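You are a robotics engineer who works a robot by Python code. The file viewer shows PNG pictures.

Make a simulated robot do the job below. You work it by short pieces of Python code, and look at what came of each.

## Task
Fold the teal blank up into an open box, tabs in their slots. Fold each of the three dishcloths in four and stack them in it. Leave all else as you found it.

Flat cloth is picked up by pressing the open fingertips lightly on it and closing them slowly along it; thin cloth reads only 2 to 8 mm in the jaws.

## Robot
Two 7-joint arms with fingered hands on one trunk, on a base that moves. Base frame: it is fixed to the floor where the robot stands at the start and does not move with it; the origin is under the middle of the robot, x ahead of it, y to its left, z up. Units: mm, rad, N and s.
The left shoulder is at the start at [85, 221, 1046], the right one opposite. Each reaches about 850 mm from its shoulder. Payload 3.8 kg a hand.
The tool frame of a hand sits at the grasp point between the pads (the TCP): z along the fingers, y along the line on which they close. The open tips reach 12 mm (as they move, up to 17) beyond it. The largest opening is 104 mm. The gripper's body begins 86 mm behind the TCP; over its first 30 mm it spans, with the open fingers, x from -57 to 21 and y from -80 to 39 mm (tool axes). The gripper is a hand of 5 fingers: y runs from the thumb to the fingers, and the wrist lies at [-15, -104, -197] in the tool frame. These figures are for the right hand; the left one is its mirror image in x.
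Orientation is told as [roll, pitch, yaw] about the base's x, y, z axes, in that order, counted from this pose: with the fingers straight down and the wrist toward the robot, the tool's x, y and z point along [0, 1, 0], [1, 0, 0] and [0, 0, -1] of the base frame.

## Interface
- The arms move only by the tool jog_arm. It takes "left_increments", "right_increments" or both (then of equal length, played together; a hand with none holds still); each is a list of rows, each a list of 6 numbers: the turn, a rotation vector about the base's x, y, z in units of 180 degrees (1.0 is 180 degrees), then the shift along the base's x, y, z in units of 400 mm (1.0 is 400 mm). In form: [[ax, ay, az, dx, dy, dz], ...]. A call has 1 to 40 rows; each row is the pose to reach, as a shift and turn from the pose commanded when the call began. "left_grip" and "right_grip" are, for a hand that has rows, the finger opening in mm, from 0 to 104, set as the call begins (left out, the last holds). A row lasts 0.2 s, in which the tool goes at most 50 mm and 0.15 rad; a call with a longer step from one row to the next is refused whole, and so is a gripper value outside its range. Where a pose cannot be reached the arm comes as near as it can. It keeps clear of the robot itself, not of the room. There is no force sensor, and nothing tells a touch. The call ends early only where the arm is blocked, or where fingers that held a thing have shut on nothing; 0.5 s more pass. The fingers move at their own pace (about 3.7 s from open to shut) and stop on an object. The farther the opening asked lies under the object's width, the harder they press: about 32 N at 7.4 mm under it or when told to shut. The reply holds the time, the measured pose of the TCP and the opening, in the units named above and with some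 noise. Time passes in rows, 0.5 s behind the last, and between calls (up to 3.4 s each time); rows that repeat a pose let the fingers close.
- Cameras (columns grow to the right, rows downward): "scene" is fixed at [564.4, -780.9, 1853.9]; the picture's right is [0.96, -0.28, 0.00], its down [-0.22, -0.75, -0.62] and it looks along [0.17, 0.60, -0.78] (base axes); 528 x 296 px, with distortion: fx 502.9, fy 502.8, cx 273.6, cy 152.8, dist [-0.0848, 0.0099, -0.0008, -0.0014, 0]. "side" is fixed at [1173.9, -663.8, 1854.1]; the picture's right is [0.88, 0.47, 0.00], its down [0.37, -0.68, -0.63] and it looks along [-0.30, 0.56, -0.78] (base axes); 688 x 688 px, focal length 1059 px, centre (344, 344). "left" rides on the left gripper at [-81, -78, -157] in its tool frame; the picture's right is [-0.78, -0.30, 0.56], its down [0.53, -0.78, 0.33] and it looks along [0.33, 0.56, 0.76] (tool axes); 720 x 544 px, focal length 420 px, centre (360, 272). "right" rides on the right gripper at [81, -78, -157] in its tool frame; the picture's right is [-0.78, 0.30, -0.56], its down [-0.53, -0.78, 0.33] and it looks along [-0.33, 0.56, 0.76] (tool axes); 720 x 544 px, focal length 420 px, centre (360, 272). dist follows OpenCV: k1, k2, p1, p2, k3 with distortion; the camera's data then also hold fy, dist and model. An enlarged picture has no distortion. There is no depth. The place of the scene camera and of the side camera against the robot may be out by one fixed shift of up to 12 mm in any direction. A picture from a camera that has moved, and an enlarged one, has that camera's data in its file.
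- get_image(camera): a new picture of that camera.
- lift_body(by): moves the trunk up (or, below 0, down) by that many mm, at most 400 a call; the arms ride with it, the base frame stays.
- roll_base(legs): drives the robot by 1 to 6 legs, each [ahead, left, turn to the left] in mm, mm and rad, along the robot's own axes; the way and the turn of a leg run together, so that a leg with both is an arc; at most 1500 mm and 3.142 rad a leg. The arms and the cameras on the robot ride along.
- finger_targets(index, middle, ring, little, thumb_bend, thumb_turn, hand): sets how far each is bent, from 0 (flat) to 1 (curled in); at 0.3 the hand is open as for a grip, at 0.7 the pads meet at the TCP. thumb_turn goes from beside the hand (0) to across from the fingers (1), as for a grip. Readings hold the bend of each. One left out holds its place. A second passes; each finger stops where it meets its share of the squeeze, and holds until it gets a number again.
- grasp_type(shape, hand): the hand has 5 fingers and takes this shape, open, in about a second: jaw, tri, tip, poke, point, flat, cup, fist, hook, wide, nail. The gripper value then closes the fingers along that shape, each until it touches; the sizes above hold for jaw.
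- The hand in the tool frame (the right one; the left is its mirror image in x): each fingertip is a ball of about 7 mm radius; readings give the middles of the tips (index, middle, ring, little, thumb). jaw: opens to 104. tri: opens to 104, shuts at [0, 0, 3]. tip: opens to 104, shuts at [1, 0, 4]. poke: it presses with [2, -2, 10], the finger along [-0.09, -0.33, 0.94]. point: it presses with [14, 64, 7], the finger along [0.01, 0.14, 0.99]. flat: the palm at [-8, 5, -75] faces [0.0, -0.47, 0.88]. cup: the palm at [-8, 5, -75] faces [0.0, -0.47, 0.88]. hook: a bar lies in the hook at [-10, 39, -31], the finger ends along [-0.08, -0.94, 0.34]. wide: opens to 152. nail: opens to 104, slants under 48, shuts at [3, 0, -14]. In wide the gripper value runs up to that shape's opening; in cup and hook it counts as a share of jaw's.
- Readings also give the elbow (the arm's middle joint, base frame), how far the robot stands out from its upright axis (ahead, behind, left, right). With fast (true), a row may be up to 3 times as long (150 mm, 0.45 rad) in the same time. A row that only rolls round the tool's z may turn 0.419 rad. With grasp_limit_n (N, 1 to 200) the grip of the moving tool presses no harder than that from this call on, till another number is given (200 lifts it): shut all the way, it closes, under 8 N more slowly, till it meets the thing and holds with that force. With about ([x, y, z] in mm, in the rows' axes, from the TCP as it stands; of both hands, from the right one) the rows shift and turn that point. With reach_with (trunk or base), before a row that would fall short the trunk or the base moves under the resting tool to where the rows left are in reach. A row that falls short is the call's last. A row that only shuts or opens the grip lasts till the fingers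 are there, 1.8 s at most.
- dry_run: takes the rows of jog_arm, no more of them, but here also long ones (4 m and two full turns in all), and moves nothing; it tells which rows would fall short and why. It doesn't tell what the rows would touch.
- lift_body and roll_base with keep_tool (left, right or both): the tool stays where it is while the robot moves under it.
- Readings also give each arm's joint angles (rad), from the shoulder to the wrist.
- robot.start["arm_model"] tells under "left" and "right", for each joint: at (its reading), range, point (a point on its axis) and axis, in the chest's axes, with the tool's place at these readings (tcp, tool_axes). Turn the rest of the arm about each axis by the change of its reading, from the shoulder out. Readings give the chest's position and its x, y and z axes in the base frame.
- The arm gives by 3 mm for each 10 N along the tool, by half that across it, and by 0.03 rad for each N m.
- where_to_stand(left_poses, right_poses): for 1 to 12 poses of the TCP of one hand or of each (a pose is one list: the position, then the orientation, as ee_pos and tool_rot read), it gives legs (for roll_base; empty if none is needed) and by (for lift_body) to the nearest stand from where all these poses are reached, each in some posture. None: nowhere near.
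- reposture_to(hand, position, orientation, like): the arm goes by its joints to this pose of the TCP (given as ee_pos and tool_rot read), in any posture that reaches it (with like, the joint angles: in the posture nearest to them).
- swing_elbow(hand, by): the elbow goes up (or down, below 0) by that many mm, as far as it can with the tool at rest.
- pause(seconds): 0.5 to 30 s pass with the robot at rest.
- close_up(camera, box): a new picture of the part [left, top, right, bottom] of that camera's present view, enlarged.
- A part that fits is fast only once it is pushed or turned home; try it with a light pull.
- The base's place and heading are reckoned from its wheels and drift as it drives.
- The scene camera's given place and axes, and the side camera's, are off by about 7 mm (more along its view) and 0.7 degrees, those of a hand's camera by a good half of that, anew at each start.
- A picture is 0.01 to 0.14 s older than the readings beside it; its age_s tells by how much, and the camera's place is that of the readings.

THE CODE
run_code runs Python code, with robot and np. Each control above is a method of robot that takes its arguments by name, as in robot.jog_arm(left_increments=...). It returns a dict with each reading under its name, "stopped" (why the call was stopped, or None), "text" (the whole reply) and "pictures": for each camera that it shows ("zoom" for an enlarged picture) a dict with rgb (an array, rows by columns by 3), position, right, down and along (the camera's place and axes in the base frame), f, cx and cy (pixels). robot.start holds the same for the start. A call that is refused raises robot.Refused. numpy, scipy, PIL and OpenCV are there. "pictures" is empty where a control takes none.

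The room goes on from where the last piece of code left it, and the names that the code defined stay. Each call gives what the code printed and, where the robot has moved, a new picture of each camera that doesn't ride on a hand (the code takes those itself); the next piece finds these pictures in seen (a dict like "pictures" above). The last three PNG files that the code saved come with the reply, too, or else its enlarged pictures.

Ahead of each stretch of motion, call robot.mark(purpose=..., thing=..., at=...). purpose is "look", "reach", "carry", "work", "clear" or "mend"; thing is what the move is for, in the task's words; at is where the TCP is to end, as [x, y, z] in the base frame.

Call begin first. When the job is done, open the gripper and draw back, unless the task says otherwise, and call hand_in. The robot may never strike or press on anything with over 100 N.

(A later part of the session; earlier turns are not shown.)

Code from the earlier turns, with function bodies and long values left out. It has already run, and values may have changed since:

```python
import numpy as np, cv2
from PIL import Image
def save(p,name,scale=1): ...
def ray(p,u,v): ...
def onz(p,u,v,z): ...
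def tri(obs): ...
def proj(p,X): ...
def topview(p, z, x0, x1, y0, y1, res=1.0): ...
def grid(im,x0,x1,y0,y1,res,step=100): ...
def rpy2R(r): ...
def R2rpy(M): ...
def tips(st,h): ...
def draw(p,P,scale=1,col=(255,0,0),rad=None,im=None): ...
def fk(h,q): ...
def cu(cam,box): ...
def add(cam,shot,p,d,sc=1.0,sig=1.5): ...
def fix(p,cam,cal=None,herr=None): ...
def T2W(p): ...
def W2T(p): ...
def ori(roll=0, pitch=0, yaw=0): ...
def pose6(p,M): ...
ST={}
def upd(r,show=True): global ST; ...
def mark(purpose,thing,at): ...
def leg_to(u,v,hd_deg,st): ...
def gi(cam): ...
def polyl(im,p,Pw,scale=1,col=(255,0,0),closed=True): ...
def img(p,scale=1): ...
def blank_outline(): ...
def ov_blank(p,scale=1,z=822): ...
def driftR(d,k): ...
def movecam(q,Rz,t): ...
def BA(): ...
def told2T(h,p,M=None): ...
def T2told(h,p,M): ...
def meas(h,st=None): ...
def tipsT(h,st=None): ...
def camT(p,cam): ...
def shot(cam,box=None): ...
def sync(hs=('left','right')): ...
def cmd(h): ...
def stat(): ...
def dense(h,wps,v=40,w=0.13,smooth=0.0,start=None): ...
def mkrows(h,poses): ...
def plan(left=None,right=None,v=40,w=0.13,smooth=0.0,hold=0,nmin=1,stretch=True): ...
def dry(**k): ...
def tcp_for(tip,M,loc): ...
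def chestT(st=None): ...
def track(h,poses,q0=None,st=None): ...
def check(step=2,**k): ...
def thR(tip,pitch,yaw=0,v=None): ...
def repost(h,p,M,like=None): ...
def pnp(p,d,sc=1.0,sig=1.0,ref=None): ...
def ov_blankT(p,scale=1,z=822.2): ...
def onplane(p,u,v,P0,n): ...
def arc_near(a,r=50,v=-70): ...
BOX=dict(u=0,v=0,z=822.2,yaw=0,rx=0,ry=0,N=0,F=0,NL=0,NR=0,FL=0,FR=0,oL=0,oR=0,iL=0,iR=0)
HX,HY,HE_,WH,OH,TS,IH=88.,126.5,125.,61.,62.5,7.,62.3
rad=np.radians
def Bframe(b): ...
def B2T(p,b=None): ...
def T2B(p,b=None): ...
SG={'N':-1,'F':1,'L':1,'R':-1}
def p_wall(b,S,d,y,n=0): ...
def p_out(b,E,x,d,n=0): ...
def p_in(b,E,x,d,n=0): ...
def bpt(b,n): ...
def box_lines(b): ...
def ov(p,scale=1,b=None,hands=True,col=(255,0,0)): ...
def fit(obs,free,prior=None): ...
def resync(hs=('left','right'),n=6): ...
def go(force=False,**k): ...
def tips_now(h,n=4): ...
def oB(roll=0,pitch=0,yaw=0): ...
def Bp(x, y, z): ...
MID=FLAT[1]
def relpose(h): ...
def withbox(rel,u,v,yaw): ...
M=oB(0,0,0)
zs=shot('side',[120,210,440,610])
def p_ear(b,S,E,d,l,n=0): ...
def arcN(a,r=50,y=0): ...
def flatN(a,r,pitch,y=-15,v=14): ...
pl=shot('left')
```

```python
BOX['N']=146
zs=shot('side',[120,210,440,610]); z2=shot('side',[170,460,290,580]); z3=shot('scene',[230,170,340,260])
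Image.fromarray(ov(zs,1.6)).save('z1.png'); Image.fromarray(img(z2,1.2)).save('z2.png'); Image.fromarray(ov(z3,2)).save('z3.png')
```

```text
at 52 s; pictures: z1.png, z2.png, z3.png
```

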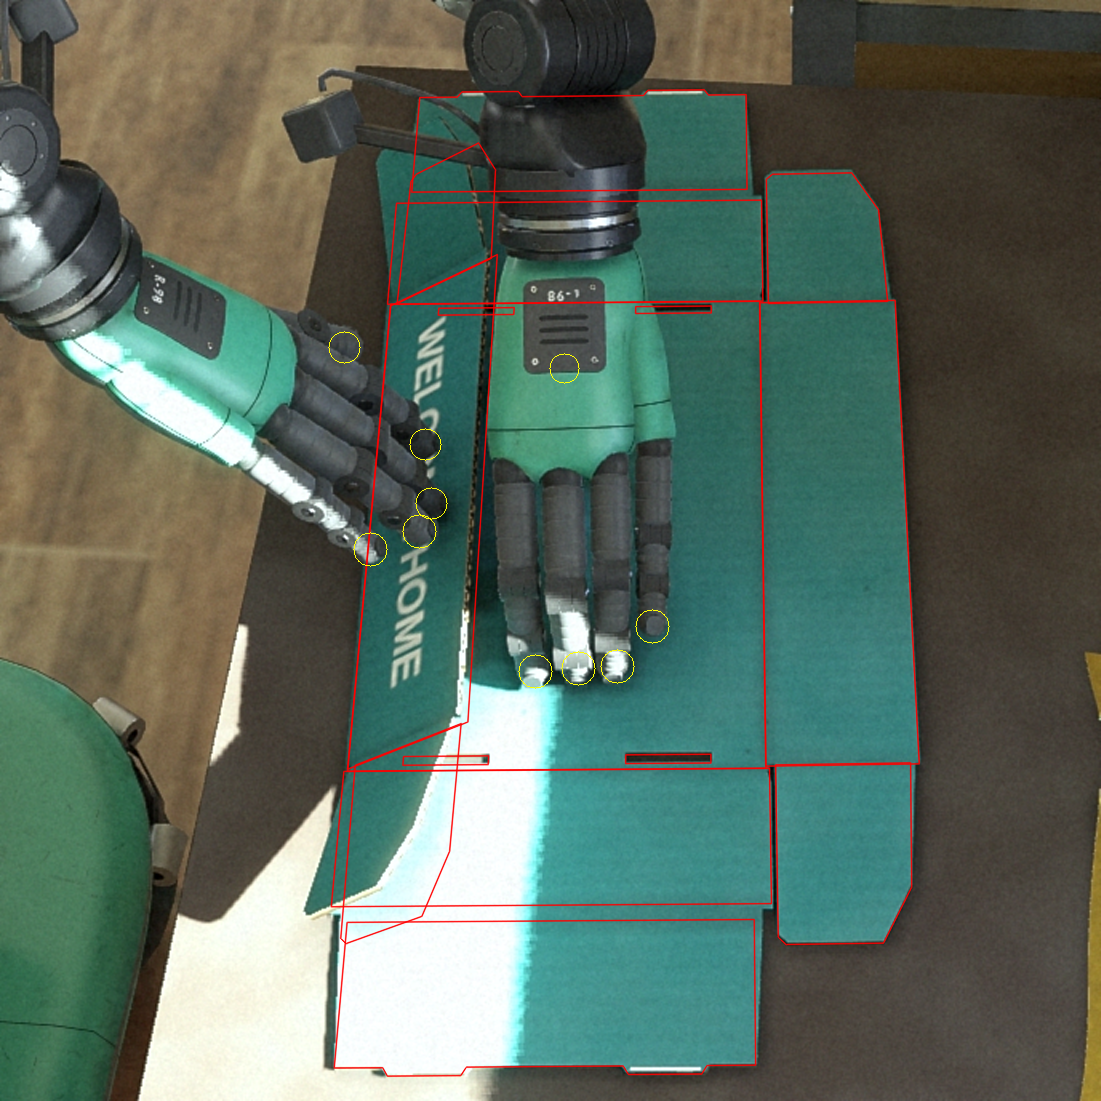

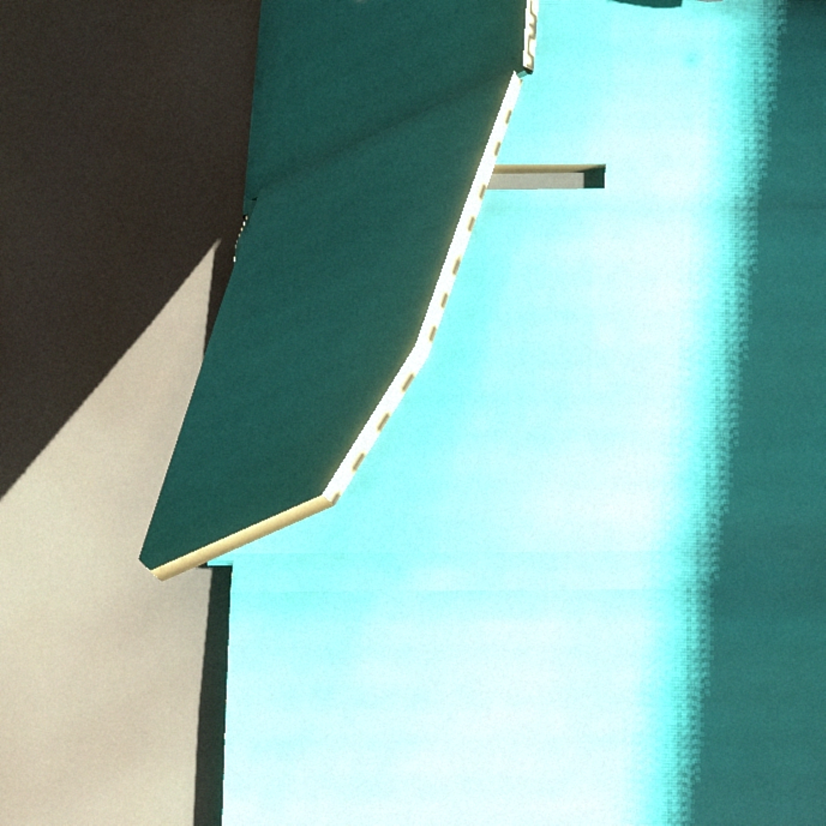

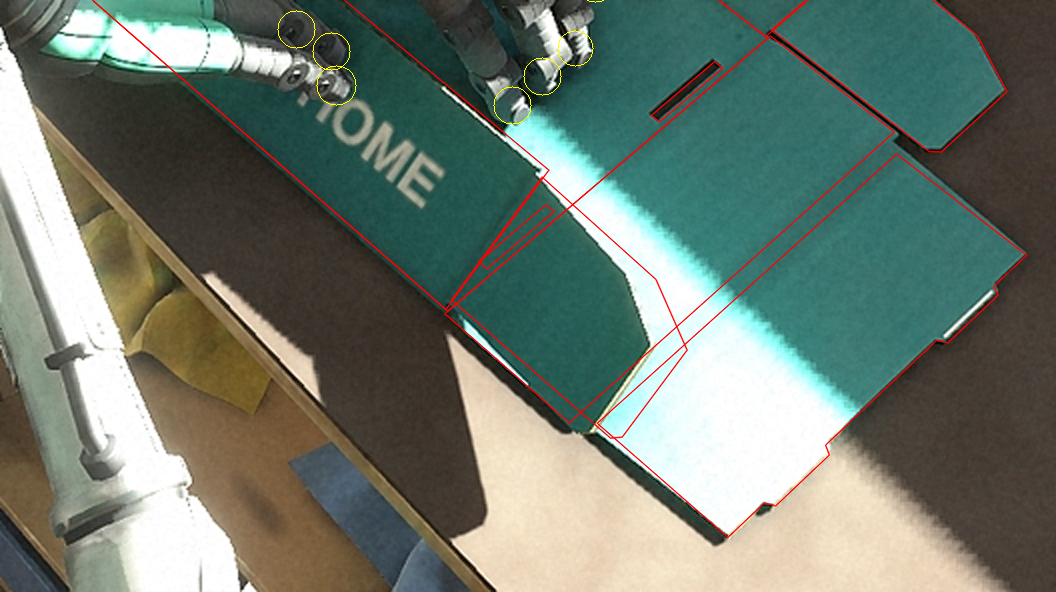

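```python
mark('clear','teal blank, near wall',flatN(75,70,0)[0])
go(right=[flatN(122,51,10),flatN(100,53,4),flatN(78,58,0),flatN(76,78,0)],smooth=0.3,show=False)
mark('reach','teal blank, far wall',Bp(125,-56,50))
ML=oB(0,1.0,-90); MR=oB(0,0,0)
go(left=[(Bp(-4,0,6),None,15),(Bp(0,74,8),ML,30),(Bp(0,74,-8),ML,8)],right=[(Bp(-140,-50,105),MR),(Bp(20,-85,105),MR),(Bp(125,-56,50),MR)],smooth=0.8,stretch=False,show=False)
upd(robot.grasp_type(shape='nail',hand='right')); print(ST['right_fingertips'])
BOX['N']=67
zs=shot('side',[120,210,440,610]); pr=shot('right')
Image.fromarray(ov(zs,1.6)).save('z1.png'); Image.fromarray(ov(pr,1.3)).save('z2.png')
```

```text
left T [  5.1  38.5 816.1] [  0.2   0.2 -85.7] lag [-0.3 -0.2  1.9] [-0.8 -0.2  0.2] w 152.0 wide [0.14, 0.16, 0.13, 0.0, 0.0, 1.0] q [1.0, 0.53, -1.0, 1.38, 1.46, -1.19, -0.91] elb [-260.  325. 1015.]
right T [139.9 -81.4 871.5] [0.  0.2 4. ] lag [ 0.6  0.6 -0.7] [-0.   0.2 -0. ] w 99.2 nail [0.3, 0.92, 0.92, 0.93, 0.32, 0.9] q [1.13, 0.25, -0.93, 1.18, 0.51, -1.22, 0.64] elb [-227. -294. 1033.]
t 58.1 base T [-523.5  -19. ] -0.7 chest [-518.6  -20.  1174.6] bow 6.7 [-247.0, 210.0]
[[1.1, 57.9, 3.3], [-8.9, -3.2, -44.7], [-25.0, -7.9, -49.9], [-36.7, -8.0, -55.6], [11.1, -51.7, 4.3]]
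at 58 s; pictures: scene, side, z1.png, z2.png
```

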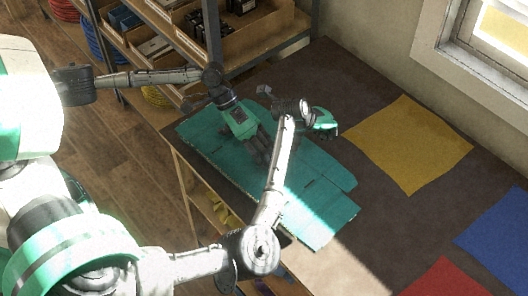

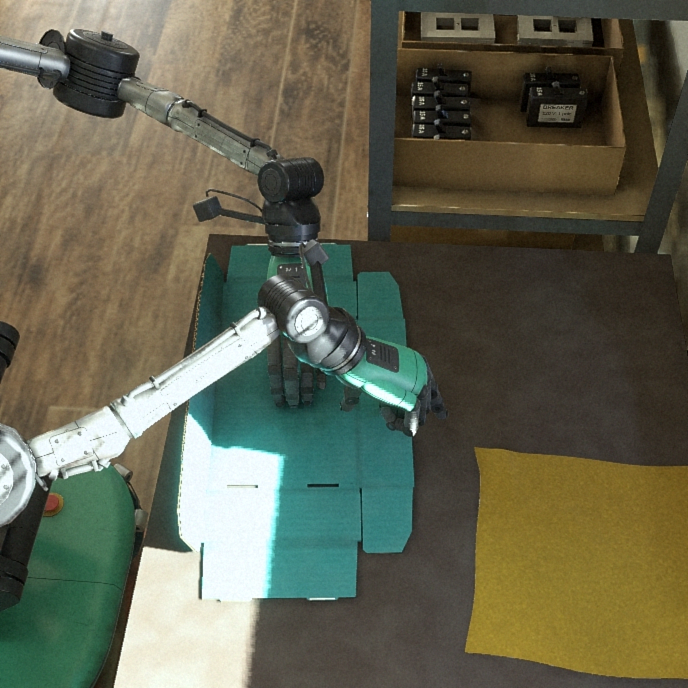

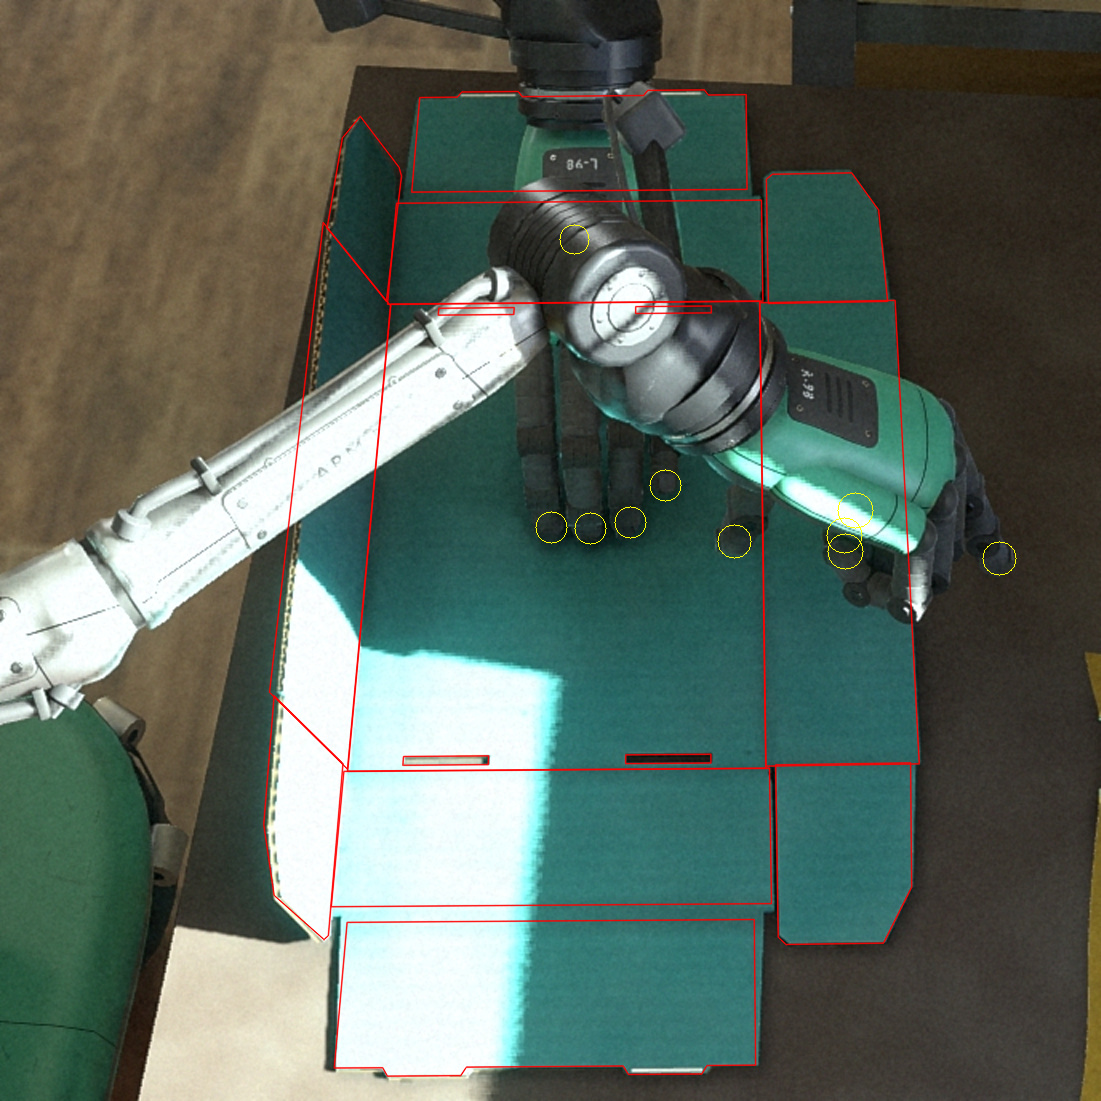

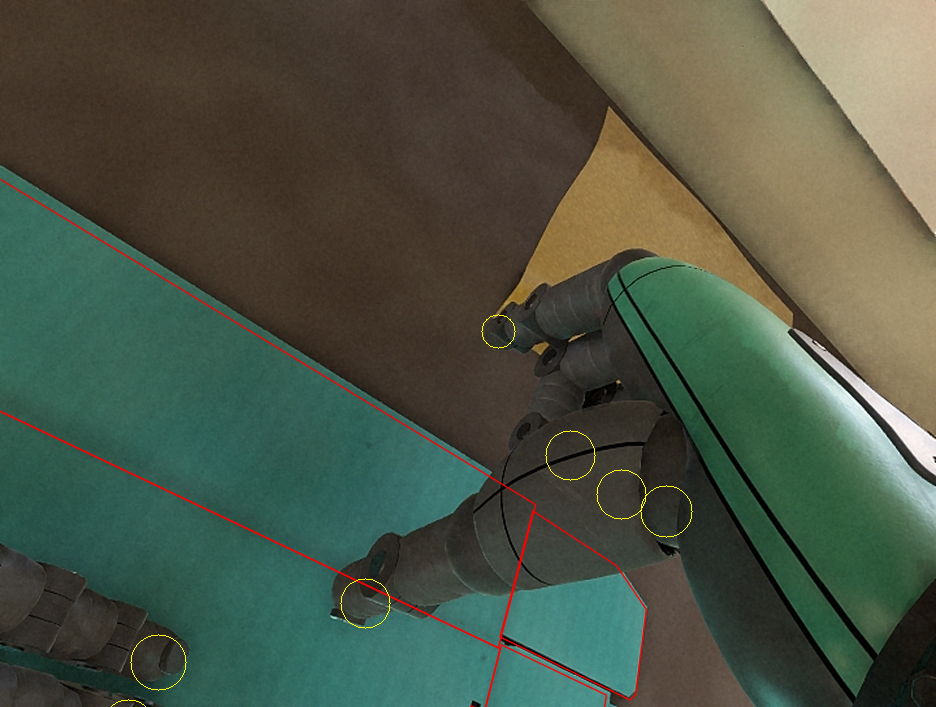

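```python
BOX['N']=70
go(right=[(Bp(140,-54,18),MR,8)],rg=40,nmin=10)
NAIL=tips_now('right'); print(ST['right_fingertips'],NAIL,T2B(tipsT('right')))
pr=shot('right'); z1_=shot('right',[230,230,470,480]); z2_=shot('side',[360,370,460,470])
Image.fromarray(ov(pr,1.3)).save('z1.png'); Image.fromarray(ov(z1_,1.5)).save('z2.png'); Image.fromarray(ov(z2_,1.2)).save('z3.png')
```

```text
left T [  5.   38.4 815.9] [  0.2   0.2 -85.7] lag [-0.4 -0.3  1.7] [-0.8 -0.2  0.2] w 152.0 wide [0.14, 0.16, 0.13, 0.0, 0.0, 1.0] q [1.0, 0.53, -1.0, 1.38, 1.46, -1.19, -0.91] elb [-260.  325. 1015.]
right T [153.4 -79.  840.2] [0.  0.2 4. ] lag [-0.7 -0.   0. ] [-0.   0.2 -0. ] w 40.8 nail [0.65, 0.93, 0.95, 0.96, 0.43, 1.0] q [1.13, 0.19, -0.94, 1.03, 0.49, -1.12, 0.61] elb [-226. -276. 1031.]
t 61.3 base T [-523.5  -19. ] -0.7 chest [-518.5  -20.  1174.6] bow 6.7 [-247.0, 210.0]
[[0.9, 27.0, -14.2], [-8.9, -4.8, -47.0], [-24.9, -6.8, -54.5], [-36.5, -8.1, -62.3], [2.5, -27.6, -15.2]] [[  1.2  26.9 -14. ]
 [ -9.   -4.  -47. ]
 [-24.9  -6.7 -55. ]
 [-35.8  -8.1 -62. ]
 [  2.3 -28.3 -15. ]] [[166.3 -53.2  32.3]
 [134.4 -63.2  65.1]
 [132.4 -79.2  72.5]
 [131.1 -90.8  80.2]
 [111.7 -51.6  33.3]]
at 61 s; pictures: scene, side, z1.png, z2.png, z3.png
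```

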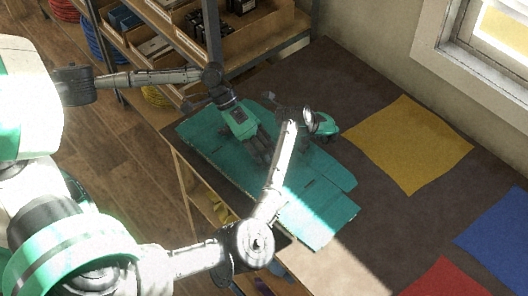

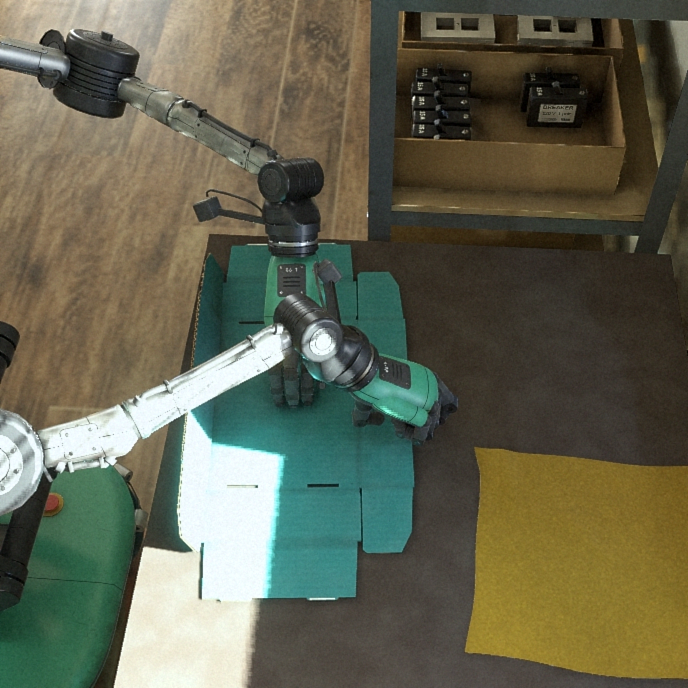

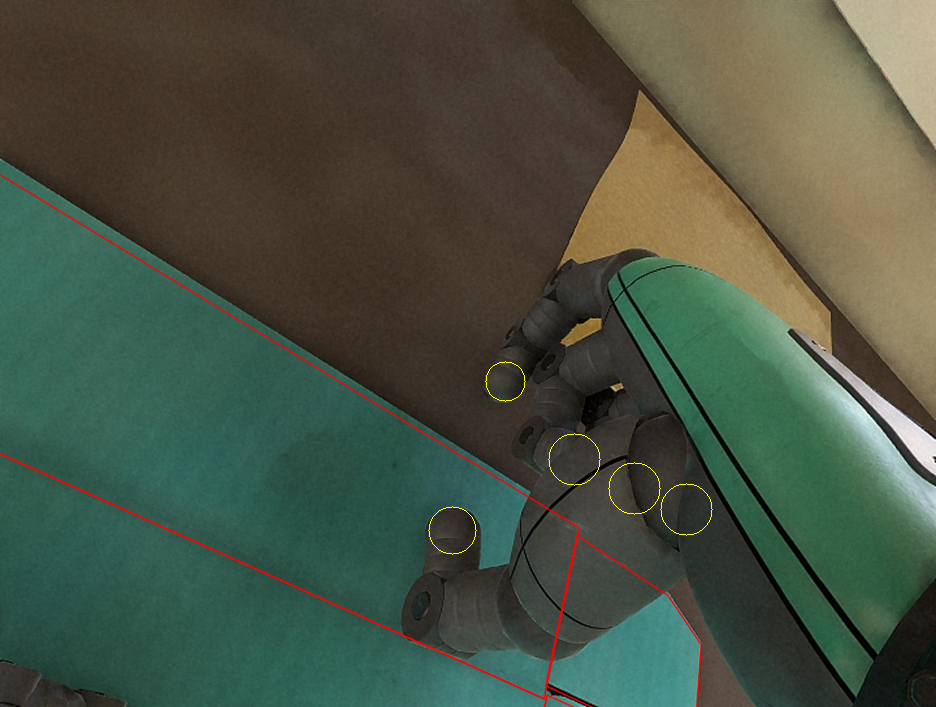

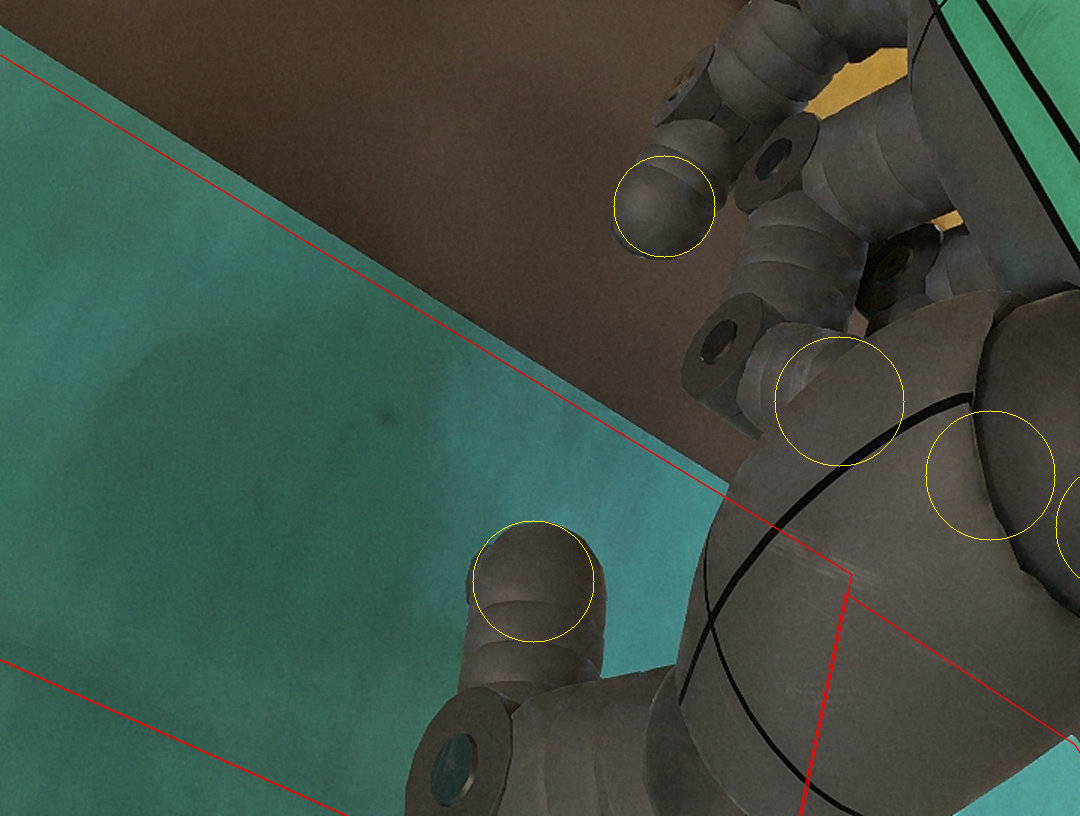

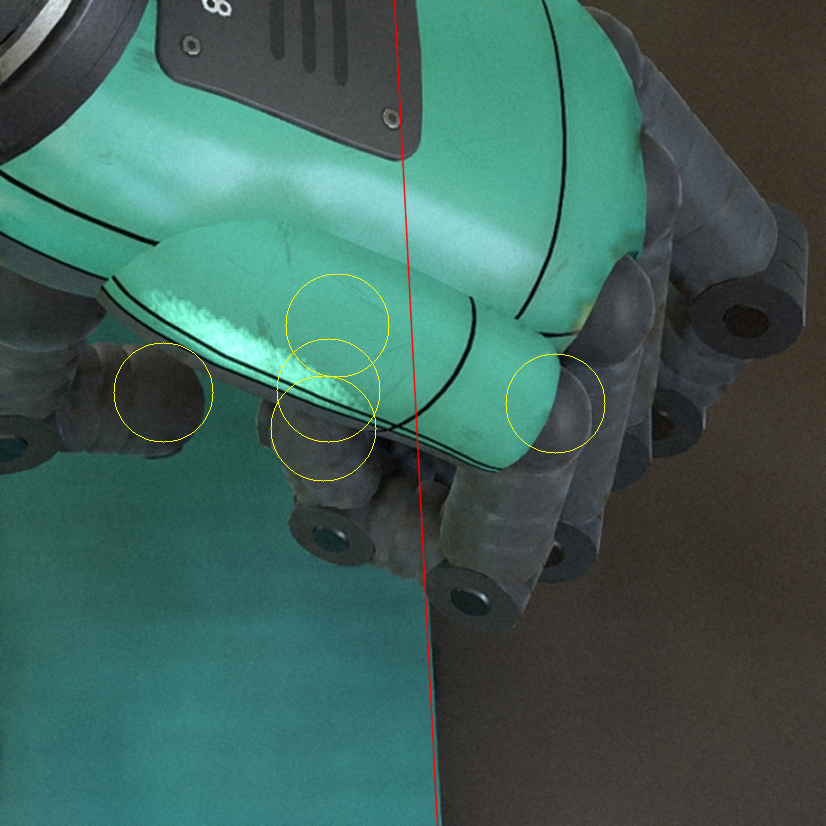

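```python
IDX=np.array([1.0,27.0,-14.1]); MR=oB(0,5,0)
mark('reach','teal blank, far wall',tcp_for(Bp(164,-52,3),MR,IDX))
go(left=[(Bp(0,74,-21),ML,3)],right=[(tcp_for(Bp(165,-52,12),MR,IDX),MR,8),(tcp_for(Bp(165,-52,3),MR,IDX),MR,2.5)])
print(ST['right_fingertips'],T2B(tipsT('right')),T2B(tipsT('left')))
z1_=shot('right',[290,230,450,430]); Image.fromarray(ov(z1_,1.5)).save('z2.png')
pl=shot('left'); Image.fromarray(ov(pl,1.3)).save('z1.png')
```

```text
left T [  5.6  38.5 813.7] [  0.7  -1.  -85.8] lag [ 0.3 -0.2 12.5] [-2.  -0.8  0.1] w 152.0 wide [0.14, 0.16, 0.13, 0.0, 0.0, 1.0] q [0.99, 0.53, -0.99, 1.37, 1.47, -1.17, -0.93] elb [-262.  325. 1013.]
right T [149.9 -77.5 815.9] [0.1 4.8 4. ] lag [-1.1  0.7  2.4] [ 0.1 -0.2 -0.1] w 41.0 nail [0.65, 0.93, 0.95, 0.96, 0.43, 1.0] q [1.15, 0.12, -0.94, 0.87, 0.54, -1.1, 0.55] elb [-220. -256. 1036.]
t 63.0 base T [-523.5  -19. ] -0.7 chest [-521.   -19.4 1174.7] bow 6.5 [-247.0, 210.0]
[[0.9, 27.0, -14.2], [-8.9, -4.8, -47.0], [-24.9, -6.8, -54.5], [-36.5, -8.1, -62.3], [2.5, -27.6, -15.2]] [[163.9 -51.4   5.8]
 [134.9 -61.4  41. ]
 [133.4 -77.4  48.5]
 [132.8 -89.1  56.3]
 [109.6 -49.7  11.2]] [[ -5.4  -8.4   7. ]
 [ 10.2  -9.7   6.8]
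 [ 28.8  -8.2   9.9]
 [ 44.3  -3.3  31.1]
 [ -0.4 158.3   5. ]]
at 63 s; pictures: scene, side, z2.png, z1.png
```

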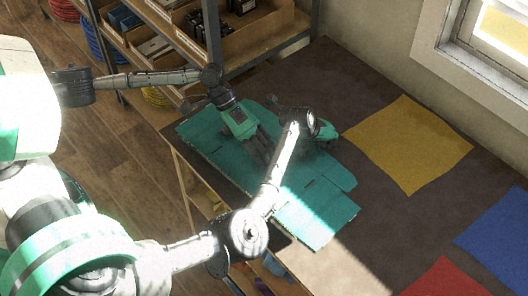

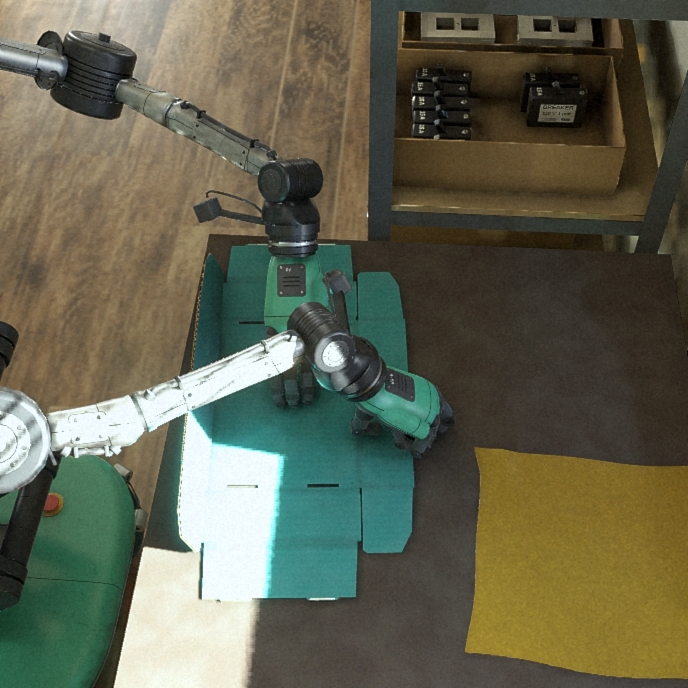

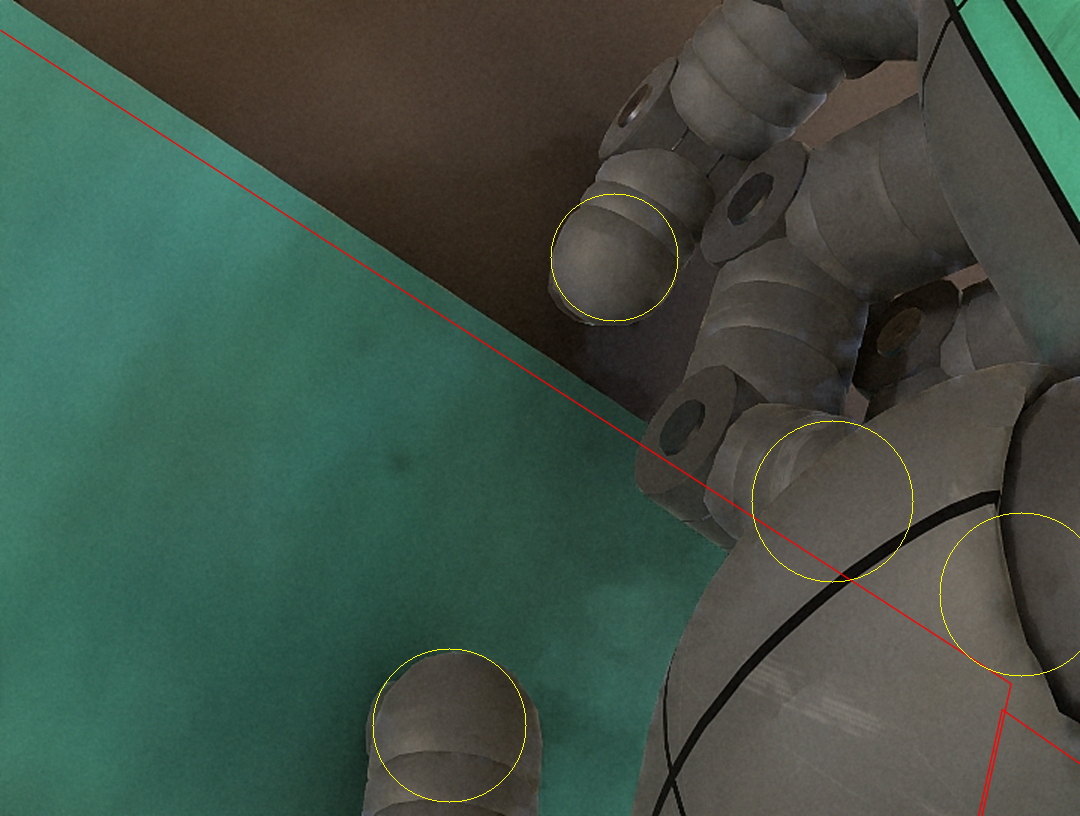

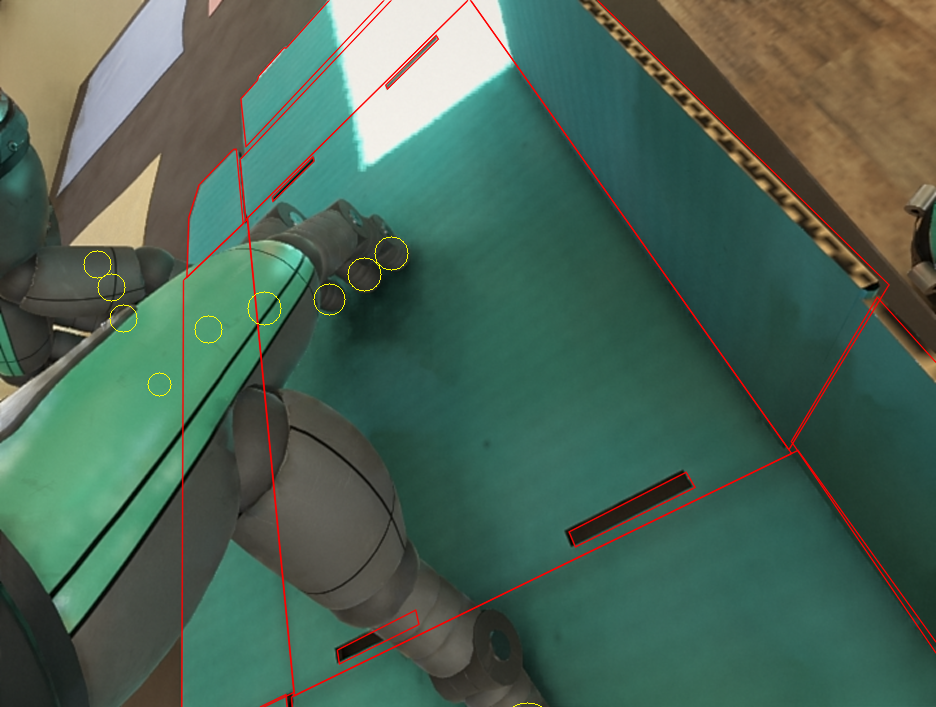

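```python
mark('work','teal blank, far wall',tcp_for(Bp(146,-52,4),MR,IDX))
go(right=[(tcp_for(Bp(147,-52,3.8),MR,IDX),MR,3)])
print(ST['right_fingertips'],T2B(tipsT('right')))
z1_=shot('right',[290,230,450,430]); Image.fromarray(ov(z1_,1.5)).save('z2.png')
zs=shot('side',[300,250,460,580]); Image.fromarray(ov(zs,1.5)).save('z1.png')
```

```text
left T [  5.5  37.  813.5] [  0.6  -1.1 -86. ] lag [ 0.1 -1.7 12.3] [-2.  -0.8 -0.1] w 151.5 wide [0.14, 0.14, 0.13, 0.0, 0.0, 1.0] q [0.98, 0.53, -0.99, 1.37, 1.47, -1.17, -0.94] elb [-262.  324. 1012.]
right T [134.8 -80.1 818. ] [0.2 4.5 3.9] lag [ 1.8 -0.6  3.7] [ 0.2 -0.5 -0.2] w 46.0 nail [0.6, 0.93, 0.95, 0.96, 0.41, 1.0] q [1.11, 0.19, -0.97, 1.02, 0.54, -1.14, 0.61] elb [-228. -276. 1027.]
t 64.9 base T [-523.4  -19.1] -0.7 chest [-520.1  -20.  1175. ] bow 6.6 [-247.0, 210.0]
[[1.6, 30.4, -13.0], [-8.9, -4.8, -47.0], [-24.9, -6.8, -54.5], [-36.5, -8.1, -62.3], [2.5, -27.6, -15.2]] [[152.  -52.3   6.5]
 [119.4 -63.   43. ]
 [117.9 -79.   50.5]
 [117.2 -90.7  58.3]
 [ 94.3 -51.3  13.1]]
at 65 s; pictures: scene, side, z2.png, z1.png
```

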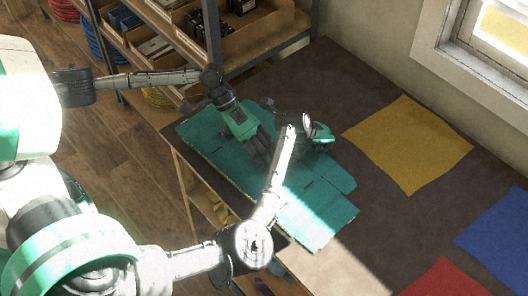

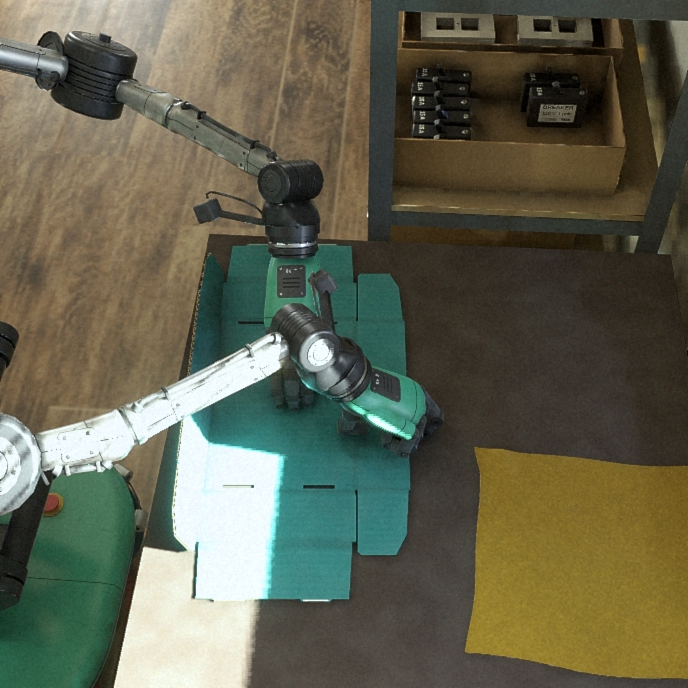

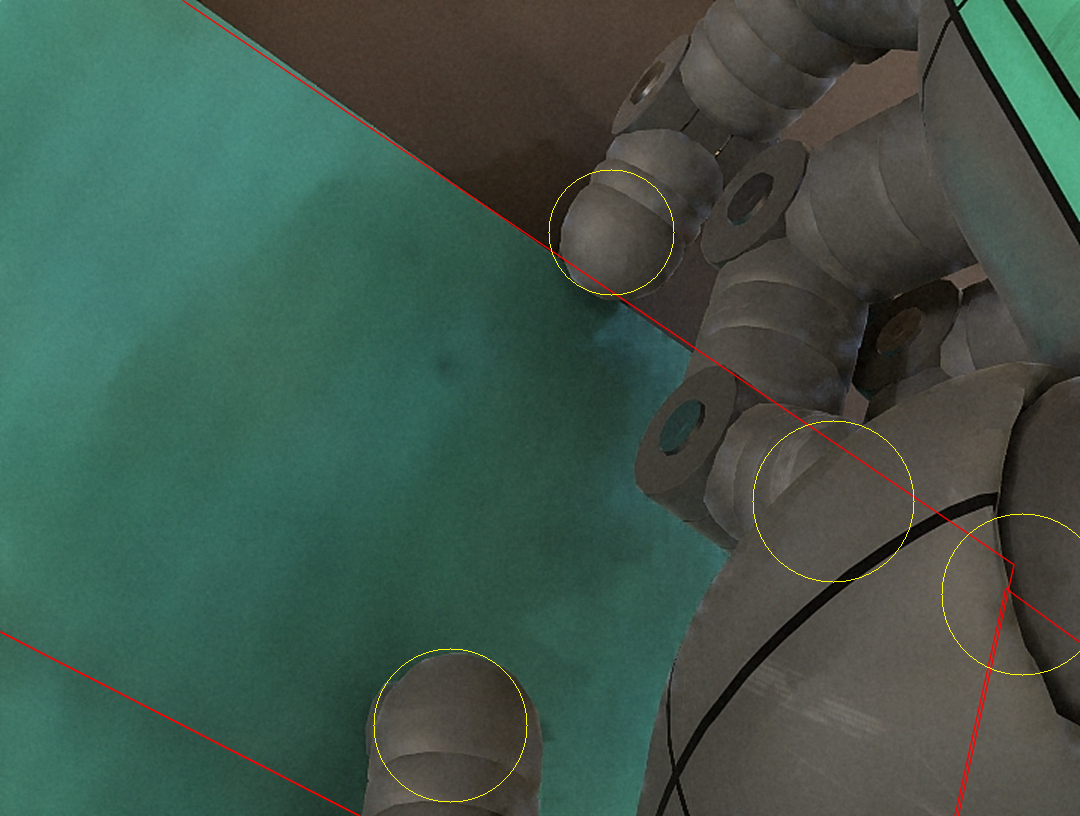

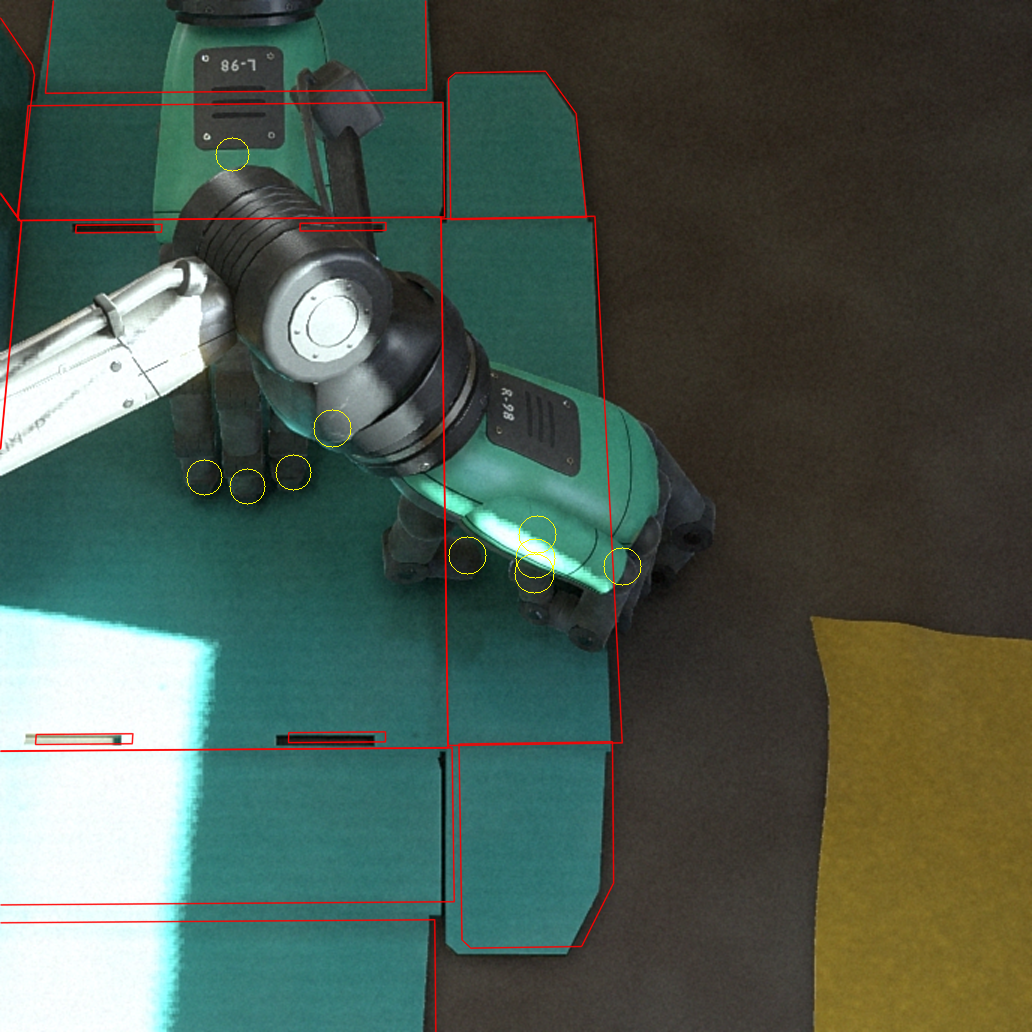

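```python
go(right=[(tcp_for(Bp(146.5,-52,8),MR,IDX),MR,3),(tcp_for(Bp(144.5,-52,18),MR,IDX),MR,3)])
print(ST['right_fingertips'],T2B(tipsT('right')))
z1_=shot('right',[290,230,450,430]); Image.fromarray(ov(z1_,1.5)).save('z2.png')
zs=shot('side',[300,250,460,580]); Image.fromarray(ov(zs,1.5)).save('z1.png')
```

```text
left T [  5.3  35.7 813.2] [  0.5  -0.8 -86.2] lag [-0. -3. 12.] [-1.8 -0.6 -0.3] w 152.0 wide [0.14, 0.14, 0.13, 0.0, 0.0, 1.0] q [0.99, 0.52, -0.99, 1.37, 1.47, -1.18, -0.94] elb [-261.  323. 1013.]
right T [131.5 -81.4 828.8] [0.1 5.  3.8] lag [ 1.  -1.7  0.3] [ 0.1 -0.  -0.3] w 41.2 nail [0.63, 0.93, 0.95, 0.96, 0.43, 1.0] q [1.12, 0.21, -0.96, 1.06, 0.55, -1.19, 0.61] elb [-228. -281. 1028.]
t 66.6 base T [-523.5  -19. ] -0.7 chest [-519.4  -20.2 1175.1] bow 6.6 [-247.0, 210.0]
[[1.2, 28.1, -12.4], [-8.9, -4.8, -47.0], [-24.9, -6.8, -54.5], [-36.5, -8.1, -62.3], [0.7, -28.3, -15.1]] [[146.3 -53.8  16.6]
 [116.3 -64.   53.8]
 [114.9 -80.   61.4]
 [114.2 -91.7  69.2]
 [ 90.3 -54.1  24.1]]
at 67 s; pictures: scene, side, z2.png, z1.png
```

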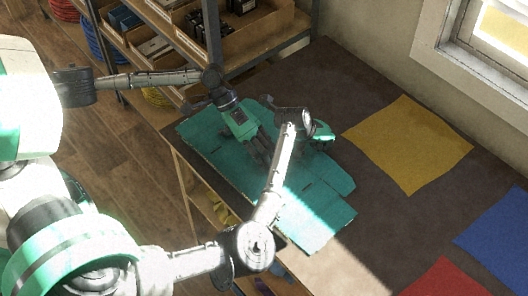

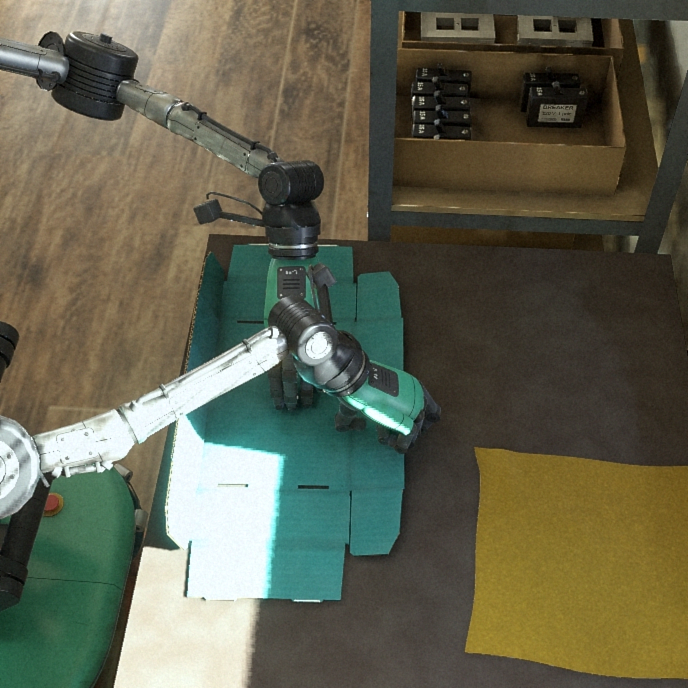

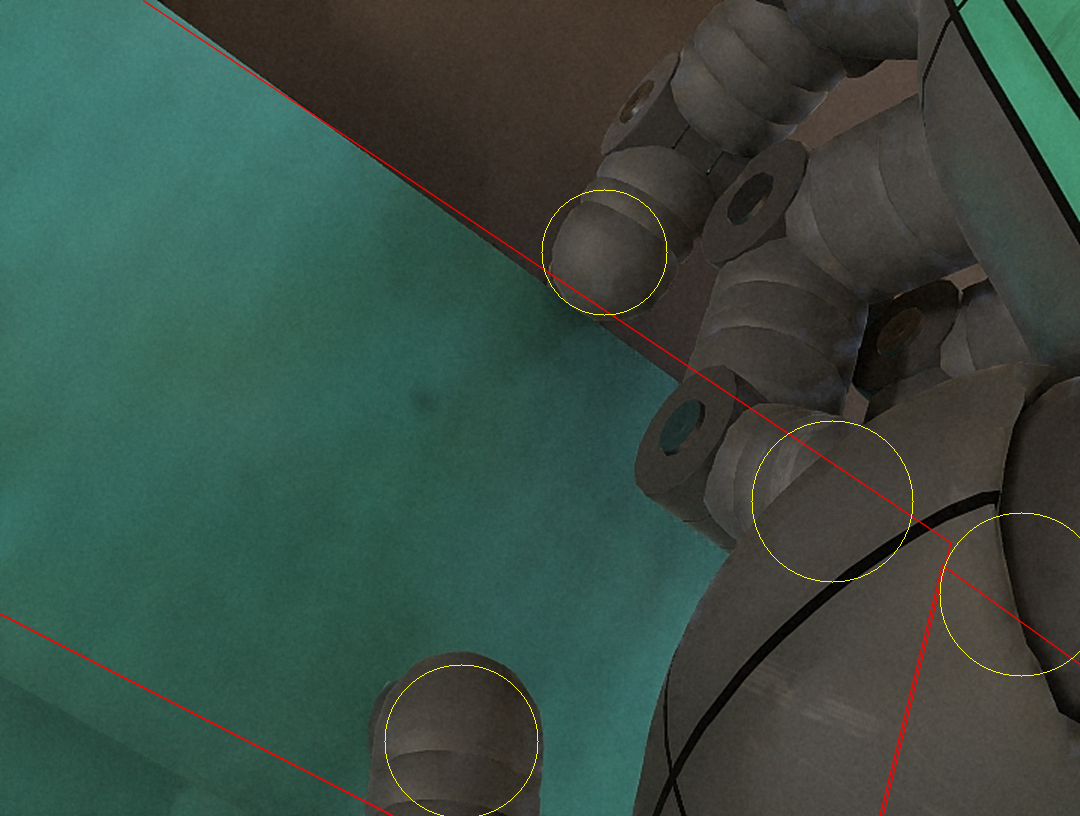

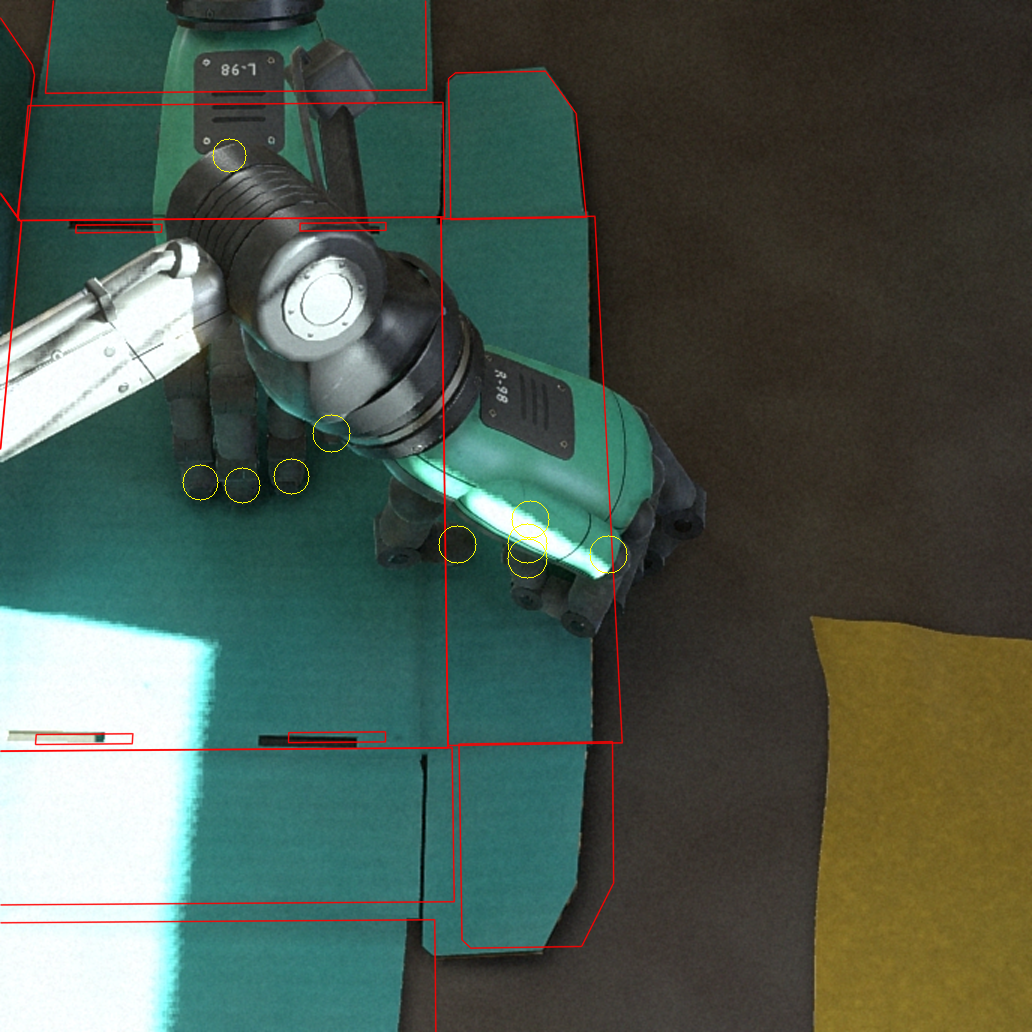

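```python
BOX['F']=9
zf=shot('side',[120,210,440,610])
fit([(zs,1.5,dict(slotFR=(308,741),slotNR=(56,736),baseFR=(425,756),baseFL=(439,223),earAFL=(543,67),earAFR=(542,951),earCFR=(577,880),wallFL=(588,215),earBFR=(432,954)))],['u','v','yaw','F'])
print(T2B(tipsT('right'))[0],T2B(cmd('right')[0]+cmd('right')[1]@IDX))
Image.fromarray(ov(zf,1.6)).save('z1.png');Image.fromarray(ov(z1_,1.2)).save('z2.png')
```

```text
{'u': 4.1, 'v': -36.0, 'yaw': 2.3, 'F': 8.7} rms 0.56 []
[154.4 -48.6  16.7] [152.5 -46.9  18.2]
at 67 s; pictures: z1.png, z2.png
```

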